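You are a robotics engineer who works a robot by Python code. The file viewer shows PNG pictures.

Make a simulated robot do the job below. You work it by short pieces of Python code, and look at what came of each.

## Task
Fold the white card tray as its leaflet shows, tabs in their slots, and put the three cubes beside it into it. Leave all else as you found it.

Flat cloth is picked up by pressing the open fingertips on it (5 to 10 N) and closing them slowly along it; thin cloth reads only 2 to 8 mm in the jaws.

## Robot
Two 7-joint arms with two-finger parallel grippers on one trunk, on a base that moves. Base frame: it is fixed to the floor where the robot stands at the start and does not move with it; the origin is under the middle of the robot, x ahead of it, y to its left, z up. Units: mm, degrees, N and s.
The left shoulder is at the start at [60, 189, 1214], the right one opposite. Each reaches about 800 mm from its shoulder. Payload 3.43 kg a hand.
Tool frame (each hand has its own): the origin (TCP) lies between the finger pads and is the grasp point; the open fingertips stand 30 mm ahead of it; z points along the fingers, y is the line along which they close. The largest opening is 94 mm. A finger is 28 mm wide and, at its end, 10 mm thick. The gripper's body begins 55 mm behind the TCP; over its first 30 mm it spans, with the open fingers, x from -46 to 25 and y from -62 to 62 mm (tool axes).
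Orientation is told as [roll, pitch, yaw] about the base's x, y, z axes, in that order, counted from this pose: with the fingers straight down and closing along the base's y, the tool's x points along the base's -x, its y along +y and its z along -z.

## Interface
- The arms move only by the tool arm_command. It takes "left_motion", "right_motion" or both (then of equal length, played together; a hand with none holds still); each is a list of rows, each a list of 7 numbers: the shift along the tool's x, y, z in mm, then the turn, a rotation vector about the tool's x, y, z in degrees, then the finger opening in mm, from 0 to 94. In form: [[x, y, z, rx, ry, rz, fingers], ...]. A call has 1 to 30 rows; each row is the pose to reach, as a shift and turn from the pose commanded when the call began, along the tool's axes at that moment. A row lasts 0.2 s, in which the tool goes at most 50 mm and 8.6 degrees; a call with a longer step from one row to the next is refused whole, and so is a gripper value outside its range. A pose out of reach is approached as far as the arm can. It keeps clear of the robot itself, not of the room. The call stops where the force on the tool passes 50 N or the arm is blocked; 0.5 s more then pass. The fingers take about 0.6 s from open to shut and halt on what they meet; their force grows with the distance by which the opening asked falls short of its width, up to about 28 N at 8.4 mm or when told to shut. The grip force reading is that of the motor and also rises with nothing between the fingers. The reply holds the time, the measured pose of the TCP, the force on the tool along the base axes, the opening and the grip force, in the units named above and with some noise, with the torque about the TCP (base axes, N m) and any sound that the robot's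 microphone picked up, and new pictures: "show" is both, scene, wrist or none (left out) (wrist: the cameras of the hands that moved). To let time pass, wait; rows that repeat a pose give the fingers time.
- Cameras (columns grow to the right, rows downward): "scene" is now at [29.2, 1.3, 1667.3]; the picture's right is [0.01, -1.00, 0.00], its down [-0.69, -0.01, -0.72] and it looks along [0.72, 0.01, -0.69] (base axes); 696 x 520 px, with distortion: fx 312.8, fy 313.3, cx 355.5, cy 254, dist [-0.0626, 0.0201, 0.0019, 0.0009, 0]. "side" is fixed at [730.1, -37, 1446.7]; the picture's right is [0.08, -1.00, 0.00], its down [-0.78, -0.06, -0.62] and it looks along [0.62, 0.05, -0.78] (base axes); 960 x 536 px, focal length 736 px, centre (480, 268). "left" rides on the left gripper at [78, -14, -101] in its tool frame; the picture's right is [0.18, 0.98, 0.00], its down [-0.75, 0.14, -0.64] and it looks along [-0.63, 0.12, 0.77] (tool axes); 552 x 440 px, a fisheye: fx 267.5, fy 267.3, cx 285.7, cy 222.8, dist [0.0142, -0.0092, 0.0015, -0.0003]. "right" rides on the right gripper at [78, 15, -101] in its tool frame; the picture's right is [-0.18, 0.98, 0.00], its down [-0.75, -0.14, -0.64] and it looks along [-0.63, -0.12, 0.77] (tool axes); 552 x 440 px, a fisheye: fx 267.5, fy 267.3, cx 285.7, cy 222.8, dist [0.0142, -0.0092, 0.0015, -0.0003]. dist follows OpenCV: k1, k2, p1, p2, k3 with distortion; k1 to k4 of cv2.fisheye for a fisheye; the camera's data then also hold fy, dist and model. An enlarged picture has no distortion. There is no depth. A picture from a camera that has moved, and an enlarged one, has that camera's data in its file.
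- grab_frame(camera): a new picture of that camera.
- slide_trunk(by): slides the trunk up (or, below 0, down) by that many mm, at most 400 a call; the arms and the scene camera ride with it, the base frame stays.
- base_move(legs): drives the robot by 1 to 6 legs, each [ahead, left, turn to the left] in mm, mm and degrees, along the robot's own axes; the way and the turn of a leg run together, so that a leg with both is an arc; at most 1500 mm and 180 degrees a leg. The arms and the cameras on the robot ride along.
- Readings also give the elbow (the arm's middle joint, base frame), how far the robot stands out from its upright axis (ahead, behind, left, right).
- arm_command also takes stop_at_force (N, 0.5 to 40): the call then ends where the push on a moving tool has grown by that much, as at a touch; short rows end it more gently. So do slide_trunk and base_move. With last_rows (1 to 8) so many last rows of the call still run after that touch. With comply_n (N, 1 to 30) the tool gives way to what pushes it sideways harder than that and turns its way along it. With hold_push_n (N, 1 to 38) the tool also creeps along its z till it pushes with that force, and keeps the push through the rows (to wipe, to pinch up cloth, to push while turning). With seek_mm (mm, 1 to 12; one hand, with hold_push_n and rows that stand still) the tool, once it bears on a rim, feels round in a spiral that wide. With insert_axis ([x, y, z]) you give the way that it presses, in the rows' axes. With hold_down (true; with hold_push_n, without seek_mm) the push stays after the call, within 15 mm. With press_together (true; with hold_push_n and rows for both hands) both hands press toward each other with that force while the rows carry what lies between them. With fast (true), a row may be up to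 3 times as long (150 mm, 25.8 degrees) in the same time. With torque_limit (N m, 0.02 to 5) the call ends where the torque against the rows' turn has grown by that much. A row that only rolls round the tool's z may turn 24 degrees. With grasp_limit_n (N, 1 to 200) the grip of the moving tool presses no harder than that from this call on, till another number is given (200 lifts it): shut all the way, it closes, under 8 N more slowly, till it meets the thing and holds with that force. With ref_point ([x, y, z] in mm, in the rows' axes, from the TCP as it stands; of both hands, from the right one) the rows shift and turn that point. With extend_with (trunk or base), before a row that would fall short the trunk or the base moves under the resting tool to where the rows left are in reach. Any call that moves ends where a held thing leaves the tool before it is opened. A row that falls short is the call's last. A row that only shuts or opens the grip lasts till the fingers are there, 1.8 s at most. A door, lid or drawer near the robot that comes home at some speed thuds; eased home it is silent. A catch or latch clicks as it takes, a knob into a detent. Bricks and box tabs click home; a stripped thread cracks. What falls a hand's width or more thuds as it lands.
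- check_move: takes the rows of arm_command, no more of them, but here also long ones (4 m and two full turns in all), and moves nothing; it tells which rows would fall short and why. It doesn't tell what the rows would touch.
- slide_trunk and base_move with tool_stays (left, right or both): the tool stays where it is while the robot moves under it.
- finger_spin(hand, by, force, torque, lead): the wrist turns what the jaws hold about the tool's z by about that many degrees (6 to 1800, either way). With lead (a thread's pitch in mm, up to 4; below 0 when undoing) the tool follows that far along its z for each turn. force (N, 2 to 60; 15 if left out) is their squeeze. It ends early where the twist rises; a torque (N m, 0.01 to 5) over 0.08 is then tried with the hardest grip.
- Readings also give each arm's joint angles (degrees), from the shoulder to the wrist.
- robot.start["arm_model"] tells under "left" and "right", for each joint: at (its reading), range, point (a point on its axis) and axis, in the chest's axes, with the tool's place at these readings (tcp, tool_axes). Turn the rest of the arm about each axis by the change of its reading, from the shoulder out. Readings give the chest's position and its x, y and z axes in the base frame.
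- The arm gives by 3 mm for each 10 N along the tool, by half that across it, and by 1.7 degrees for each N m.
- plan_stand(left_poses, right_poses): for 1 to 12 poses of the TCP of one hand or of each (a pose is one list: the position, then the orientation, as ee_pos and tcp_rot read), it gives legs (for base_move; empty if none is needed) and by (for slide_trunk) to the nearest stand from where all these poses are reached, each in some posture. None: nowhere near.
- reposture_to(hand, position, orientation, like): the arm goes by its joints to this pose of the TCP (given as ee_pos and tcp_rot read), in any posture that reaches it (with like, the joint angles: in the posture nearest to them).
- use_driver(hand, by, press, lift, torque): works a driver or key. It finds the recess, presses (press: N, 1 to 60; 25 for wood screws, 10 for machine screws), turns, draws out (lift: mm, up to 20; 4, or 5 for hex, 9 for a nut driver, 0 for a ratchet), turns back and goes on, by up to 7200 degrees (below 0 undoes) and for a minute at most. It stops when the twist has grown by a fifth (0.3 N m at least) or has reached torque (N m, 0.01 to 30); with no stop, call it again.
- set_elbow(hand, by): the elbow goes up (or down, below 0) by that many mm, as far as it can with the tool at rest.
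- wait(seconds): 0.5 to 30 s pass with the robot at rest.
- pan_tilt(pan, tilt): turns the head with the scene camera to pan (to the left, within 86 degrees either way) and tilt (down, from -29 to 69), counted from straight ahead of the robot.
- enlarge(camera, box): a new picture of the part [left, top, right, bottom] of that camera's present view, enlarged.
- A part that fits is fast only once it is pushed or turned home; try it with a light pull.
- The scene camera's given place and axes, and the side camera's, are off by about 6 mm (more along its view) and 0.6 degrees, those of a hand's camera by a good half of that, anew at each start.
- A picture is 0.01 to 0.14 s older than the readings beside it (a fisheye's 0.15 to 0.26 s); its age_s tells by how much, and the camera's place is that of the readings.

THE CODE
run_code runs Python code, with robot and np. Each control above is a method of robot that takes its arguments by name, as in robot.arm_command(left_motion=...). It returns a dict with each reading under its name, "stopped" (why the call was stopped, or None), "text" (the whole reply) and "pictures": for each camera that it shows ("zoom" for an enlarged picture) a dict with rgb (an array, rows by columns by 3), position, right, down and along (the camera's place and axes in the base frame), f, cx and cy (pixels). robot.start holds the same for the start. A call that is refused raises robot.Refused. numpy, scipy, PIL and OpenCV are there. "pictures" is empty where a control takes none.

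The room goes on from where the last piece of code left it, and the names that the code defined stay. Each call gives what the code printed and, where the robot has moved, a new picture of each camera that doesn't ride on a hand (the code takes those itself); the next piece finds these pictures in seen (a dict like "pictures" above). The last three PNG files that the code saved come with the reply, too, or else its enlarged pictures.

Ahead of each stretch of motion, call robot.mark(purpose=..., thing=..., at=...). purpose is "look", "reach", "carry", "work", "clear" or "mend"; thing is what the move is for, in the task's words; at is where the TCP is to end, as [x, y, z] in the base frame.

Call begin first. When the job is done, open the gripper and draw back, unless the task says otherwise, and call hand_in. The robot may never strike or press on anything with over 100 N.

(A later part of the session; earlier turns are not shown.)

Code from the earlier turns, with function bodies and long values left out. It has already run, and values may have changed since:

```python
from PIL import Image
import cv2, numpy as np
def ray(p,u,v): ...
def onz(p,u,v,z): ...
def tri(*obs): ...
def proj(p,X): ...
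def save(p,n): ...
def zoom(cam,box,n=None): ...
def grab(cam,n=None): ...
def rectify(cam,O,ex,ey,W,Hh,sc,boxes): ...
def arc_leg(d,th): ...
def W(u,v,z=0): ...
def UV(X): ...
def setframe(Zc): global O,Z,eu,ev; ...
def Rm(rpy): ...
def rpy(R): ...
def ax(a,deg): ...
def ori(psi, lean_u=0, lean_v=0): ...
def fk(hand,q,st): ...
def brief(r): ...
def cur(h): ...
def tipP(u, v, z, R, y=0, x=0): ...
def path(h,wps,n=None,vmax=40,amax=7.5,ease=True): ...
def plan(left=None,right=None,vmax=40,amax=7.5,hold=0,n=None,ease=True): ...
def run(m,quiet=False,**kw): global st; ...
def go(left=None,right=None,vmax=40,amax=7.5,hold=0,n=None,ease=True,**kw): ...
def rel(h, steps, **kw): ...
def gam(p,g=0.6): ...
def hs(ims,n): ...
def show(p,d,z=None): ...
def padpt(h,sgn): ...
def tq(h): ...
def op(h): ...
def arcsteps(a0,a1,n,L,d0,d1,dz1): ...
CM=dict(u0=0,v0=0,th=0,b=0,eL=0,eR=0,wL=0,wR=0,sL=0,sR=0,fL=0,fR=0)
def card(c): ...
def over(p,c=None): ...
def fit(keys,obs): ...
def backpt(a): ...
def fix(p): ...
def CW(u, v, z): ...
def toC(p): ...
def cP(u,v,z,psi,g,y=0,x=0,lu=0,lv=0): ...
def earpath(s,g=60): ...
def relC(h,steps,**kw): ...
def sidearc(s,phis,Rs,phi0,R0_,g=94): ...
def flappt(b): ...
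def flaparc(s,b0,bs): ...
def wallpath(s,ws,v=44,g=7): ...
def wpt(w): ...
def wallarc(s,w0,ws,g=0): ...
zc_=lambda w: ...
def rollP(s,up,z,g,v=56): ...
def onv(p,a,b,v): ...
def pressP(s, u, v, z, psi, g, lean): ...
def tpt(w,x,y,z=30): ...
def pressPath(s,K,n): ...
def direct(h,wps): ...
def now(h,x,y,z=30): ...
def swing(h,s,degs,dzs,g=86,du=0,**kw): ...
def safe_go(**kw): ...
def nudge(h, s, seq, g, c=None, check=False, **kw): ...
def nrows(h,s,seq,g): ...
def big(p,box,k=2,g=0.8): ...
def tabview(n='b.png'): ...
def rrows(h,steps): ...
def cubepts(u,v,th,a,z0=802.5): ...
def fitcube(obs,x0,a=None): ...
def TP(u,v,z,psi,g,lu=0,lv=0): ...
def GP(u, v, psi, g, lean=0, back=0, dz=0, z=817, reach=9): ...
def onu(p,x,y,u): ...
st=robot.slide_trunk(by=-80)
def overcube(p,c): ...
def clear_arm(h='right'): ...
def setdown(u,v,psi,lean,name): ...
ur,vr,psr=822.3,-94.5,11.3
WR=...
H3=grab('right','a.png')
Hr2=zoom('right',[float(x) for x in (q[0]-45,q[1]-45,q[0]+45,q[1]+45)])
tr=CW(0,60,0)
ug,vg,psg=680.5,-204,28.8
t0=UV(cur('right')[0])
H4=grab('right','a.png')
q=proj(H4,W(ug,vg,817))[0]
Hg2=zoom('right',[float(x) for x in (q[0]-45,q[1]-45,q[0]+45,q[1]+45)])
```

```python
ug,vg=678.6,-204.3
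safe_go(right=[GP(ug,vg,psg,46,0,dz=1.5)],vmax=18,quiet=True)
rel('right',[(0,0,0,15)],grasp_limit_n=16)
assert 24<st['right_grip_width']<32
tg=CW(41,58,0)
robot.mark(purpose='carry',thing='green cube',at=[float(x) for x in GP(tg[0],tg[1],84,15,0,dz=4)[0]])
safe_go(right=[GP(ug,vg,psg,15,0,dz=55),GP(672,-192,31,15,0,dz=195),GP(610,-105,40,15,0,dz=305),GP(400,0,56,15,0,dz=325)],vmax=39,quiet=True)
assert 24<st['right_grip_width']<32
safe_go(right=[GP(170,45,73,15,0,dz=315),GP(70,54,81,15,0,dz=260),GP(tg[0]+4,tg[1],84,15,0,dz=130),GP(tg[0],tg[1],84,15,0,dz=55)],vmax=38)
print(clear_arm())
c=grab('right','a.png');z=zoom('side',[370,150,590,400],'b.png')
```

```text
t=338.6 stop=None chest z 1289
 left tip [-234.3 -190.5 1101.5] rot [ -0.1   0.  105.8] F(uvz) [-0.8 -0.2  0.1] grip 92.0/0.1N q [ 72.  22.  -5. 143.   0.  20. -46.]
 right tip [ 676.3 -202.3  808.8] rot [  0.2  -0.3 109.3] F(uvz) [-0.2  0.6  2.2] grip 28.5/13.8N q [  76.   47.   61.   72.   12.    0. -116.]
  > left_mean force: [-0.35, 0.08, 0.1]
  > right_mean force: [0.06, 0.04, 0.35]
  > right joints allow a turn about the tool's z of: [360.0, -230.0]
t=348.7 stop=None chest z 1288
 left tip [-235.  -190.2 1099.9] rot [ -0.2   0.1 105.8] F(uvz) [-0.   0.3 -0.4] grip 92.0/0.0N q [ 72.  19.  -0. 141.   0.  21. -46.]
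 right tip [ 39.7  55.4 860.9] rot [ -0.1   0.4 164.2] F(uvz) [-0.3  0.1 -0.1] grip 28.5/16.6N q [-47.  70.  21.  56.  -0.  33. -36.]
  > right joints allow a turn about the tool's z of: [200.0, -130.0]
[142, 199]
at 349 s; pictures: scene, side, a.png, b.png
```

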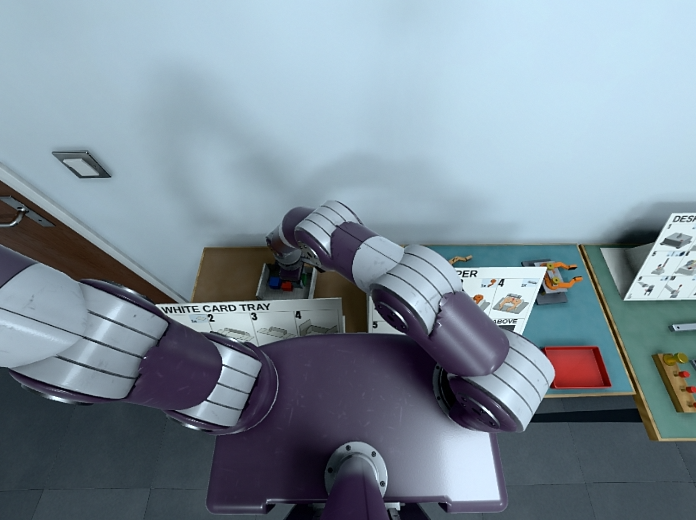

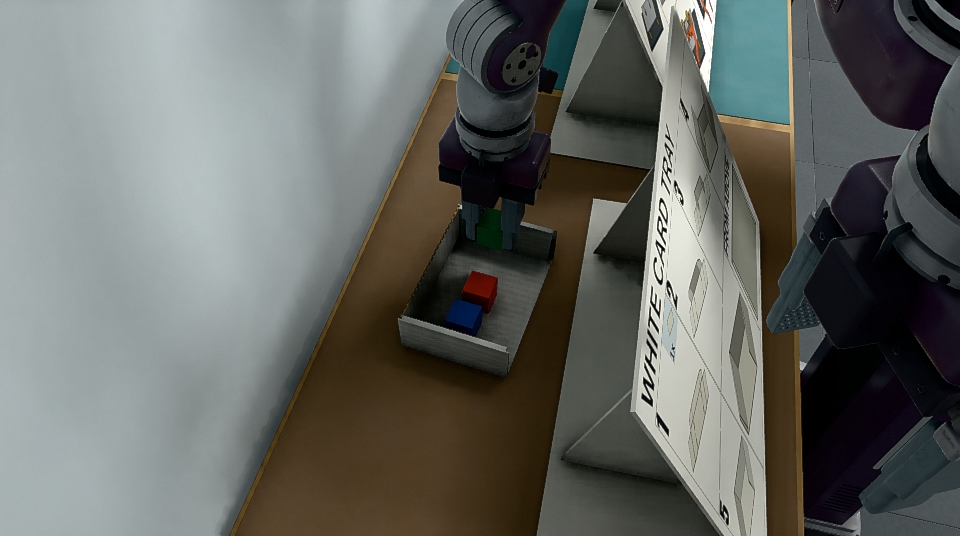

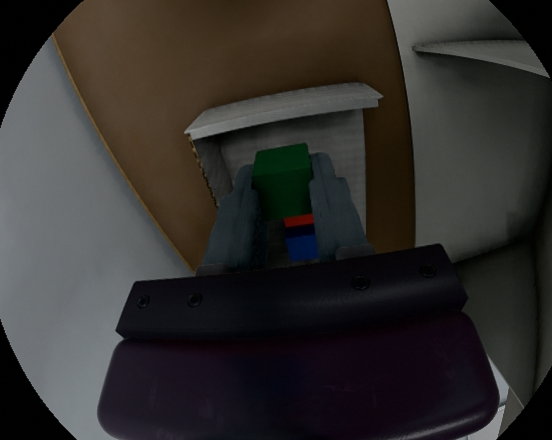

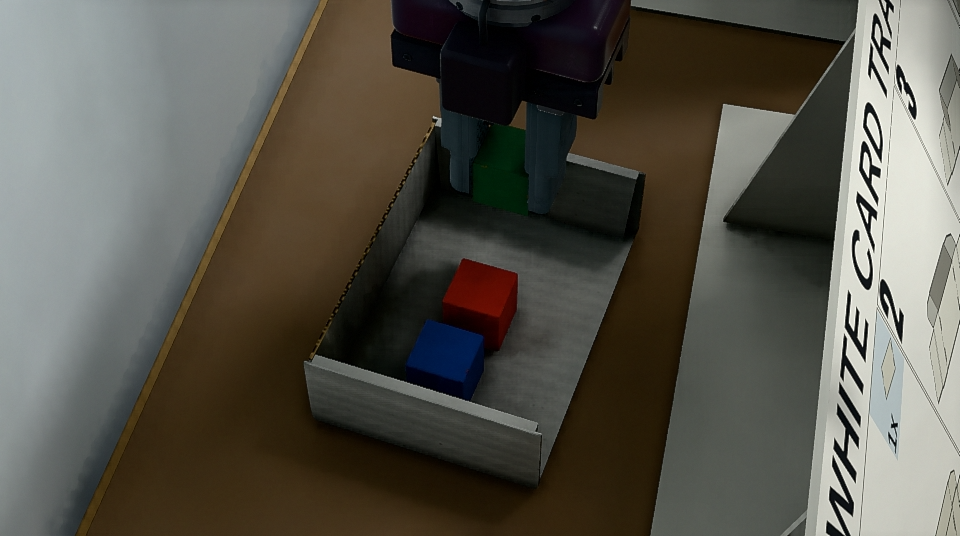

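```python
setdown(tg[0],tg[1],84,0,'green cube')
t0=UV(cur('right')[0])
WR=[GP(t0[0],t0[1],84,46,0,dz=62),GP(t0[0]+6,t0[1],83,70,0,dz=155),GP(75,52,80,94,0,dz=270),GP(190,30,72,94,0,dz=345)]
robot.mark(purpose='clear',thing='white card tray',at=[float(x) for x in WR[-1][0]])
safe_go(right=WR,vmax=39)
z=zoom('side',[385,195,575,390]);Image.fromarray(gam(z,0.75)).save('a.png')
c=grab('right');q=proj(c,np.vstack([card(CM)['wallL'],card(CM)['wallR']]));x0,y0=q.min(0)-8;x1,y1=q.max(0)+8
d=zoom('right',[float(x0),float(y0),float(x1),float(y1)]);Image.fromarray(gam(d,0.8)).save('b.png')
z=zoom('side',[445,195,570,275]);Image.fromarray(gam(z)).save('c.png')
```

```text
t=351.7 stop=stopped in row 6 (right hand): the force on the tool changed by as much as was asked; the commanded pose now lies on the row's line, as far along as the tool got chest z 1288
 left tip [-234.5 -191.  1099.8] rot [ -0.2   0.1 105.8] F(uvz) [0.1 0.2 0. ] grip 92.0/0.2N q [ 72.  19.  -0. 141.   0.  21. -46.]
 right tip [ 36.   50.6 812.5] rot [  0.1  -0.1 164.7] F(uvz) [ 0.2 -0.4 -0.8] grip 28.5/16.5N q [-48.  80.  19.  48.   0.  32. -37.]
  > right joints allow a turn about the tool's z of: [200.0, -130.0]
  > stopped in row 6 (right hand): the force on the tool changed by as much as was asked; the commanded pose now lies on the row's line, as far along as the tool got
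t=356.3 stop=None chest z 1288
 left tip [-234.9 -191.3 1099.7] rot [ -0.2   0.1 105.8] F(uvz) [-0.9  0.   0.1] grip 92.0/0.0N q [ 72.  20.  -0. 140.   0.  21. -46.]
 right tip [ 188.6   27.4 1151.6] rot [ -0.2   0.2 152.4] F(uvz) [-0.2 -0.4  0. ] grip 93.2/0.0N q [-34.  11.  24. 100.  -0.  45. -38.]
  > right joints allow a turn about the tool's z of: [210.0, -130.0]
at 356 s; pictures: scene, side, a.png, b.png, c.png
```

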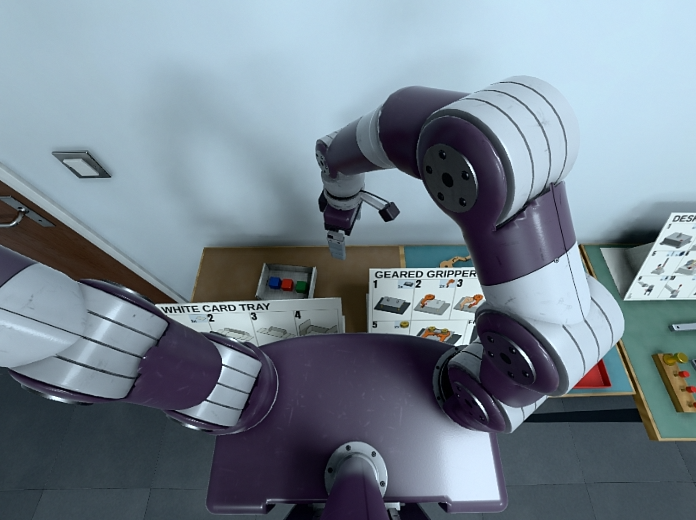

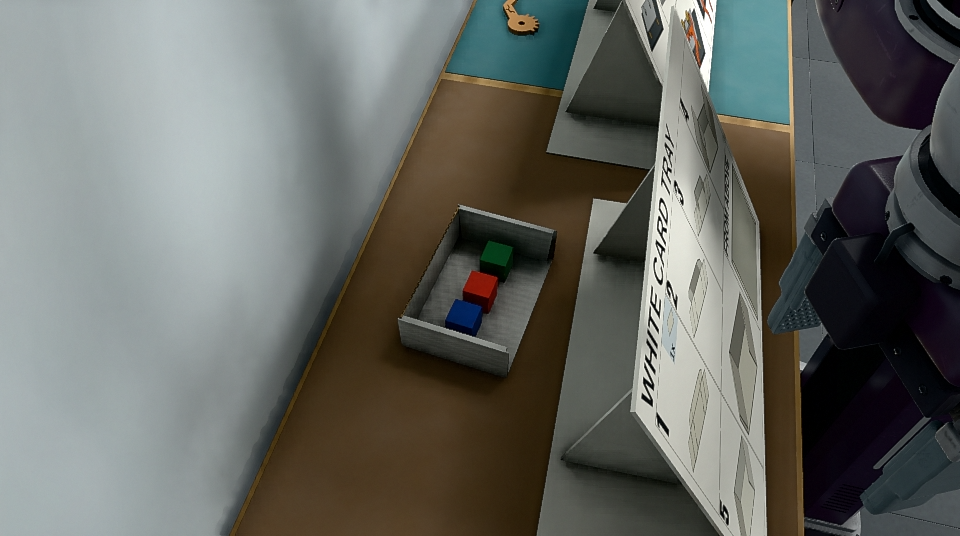

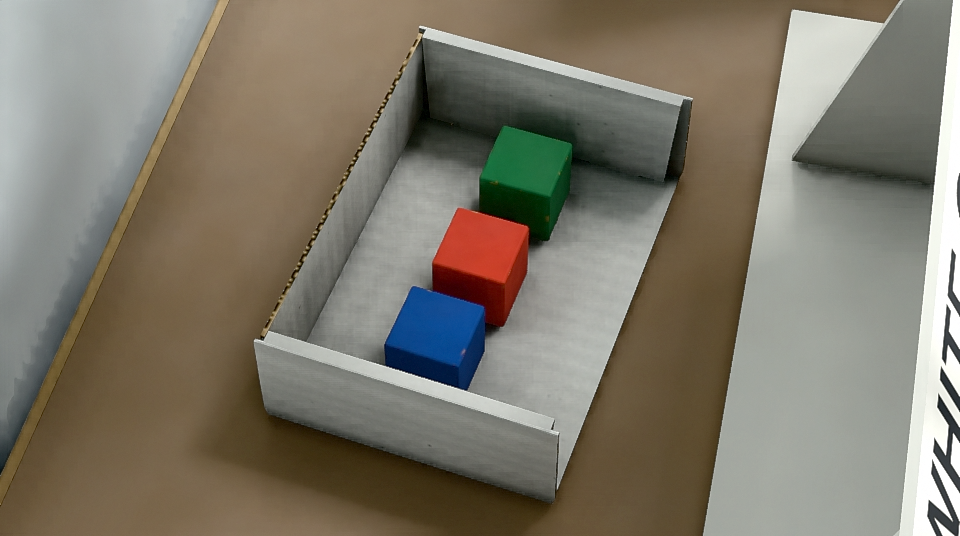

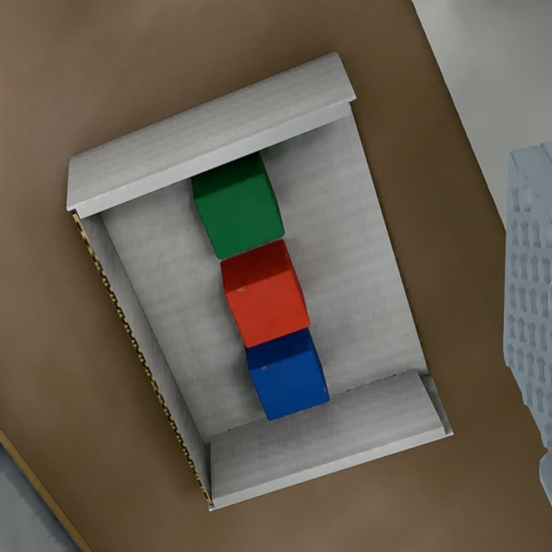

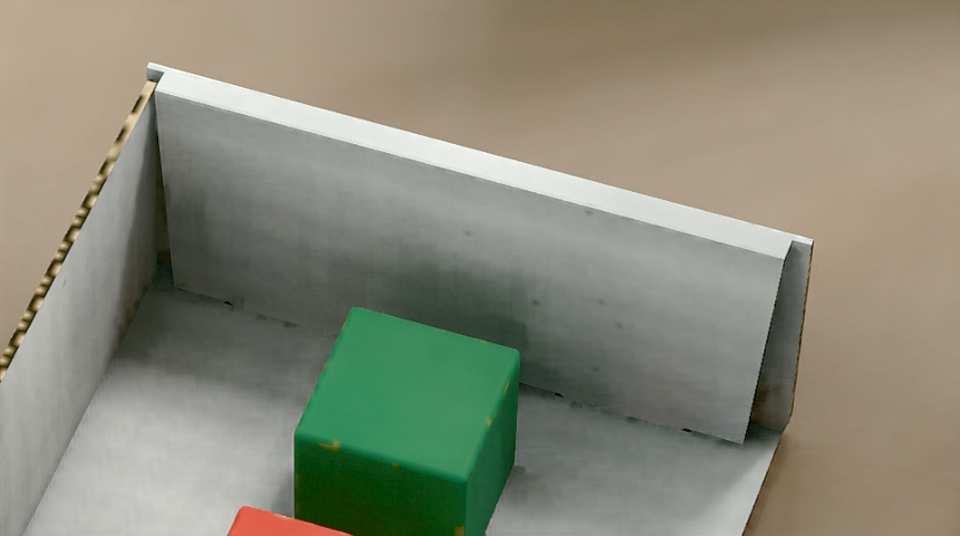

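```python
c=grab('left');Image.fromarray(np.rot90(gam(c,0.8),2)).save('a.png')
z=zoom('side',[600,0,800,536])
q=proj(fix(z),np.array([W(-262,-92,1062),W(168,-88,1062),W(168,-242,804),W(-262,-245,804)])).astype(np.float32)
out=np.zeros((700,1000,3),np.uint8)
for y0 in (0,110,220,330,426):
    z=zoom('side',[600,y0,800,y0+110])
    q=proj(fix(z),np.array([W(-262,-92,1062),W(168,-88,1062),W(168,-242,804),W(-262,-245,804)])).astype(np.float32)
    Hm=cv2.getPerspectiveTransform(q,np.float32([[0,0],[1000,0],[1000,700],[0,700]]))
    w=cv2.warpPerspective(z['rgb'],Hm,(1000,700));mk=cv2.warpPerspective(np.ones(z['rgb'].shape[:2],np.float32),Hm,(1000,700))>0.999
    out[mk]=w[mk]
Image.fromarray(out).save('b.png')
```

```text
at 356 s; pictures: a.png, b.png
```

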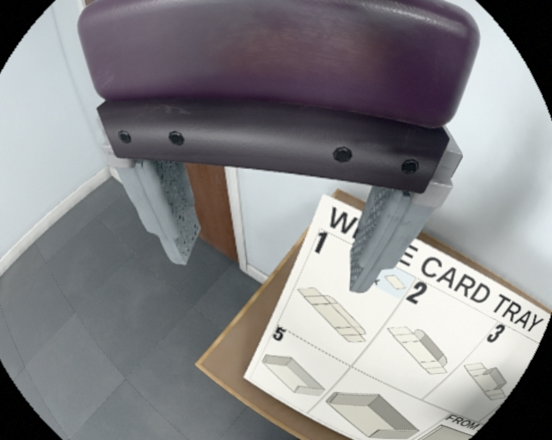

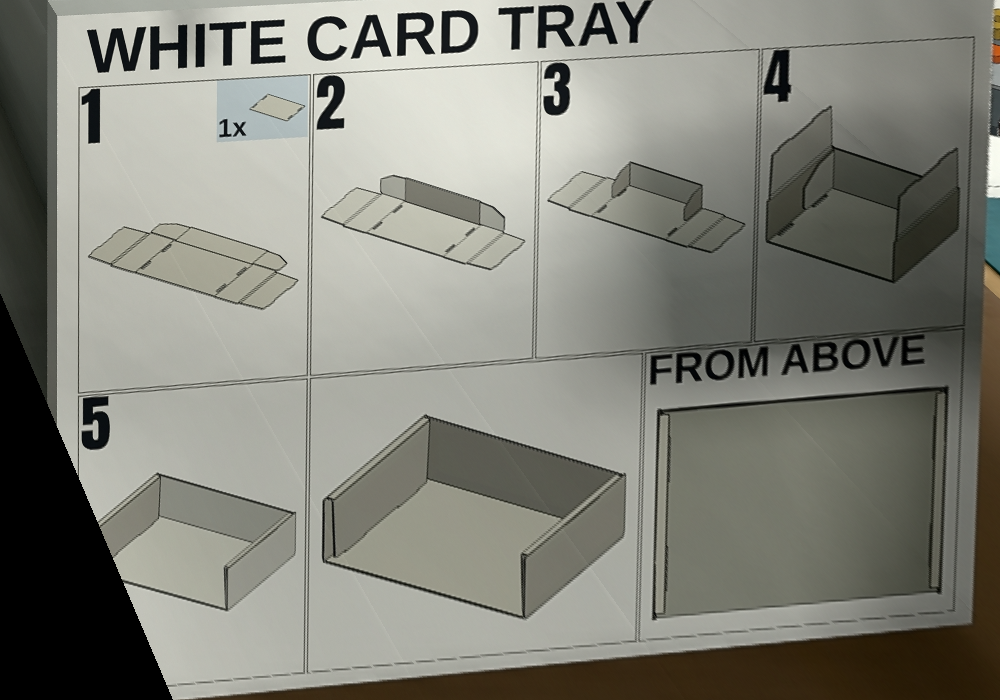

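Request:
hand_in()

```text
Handed in.
```

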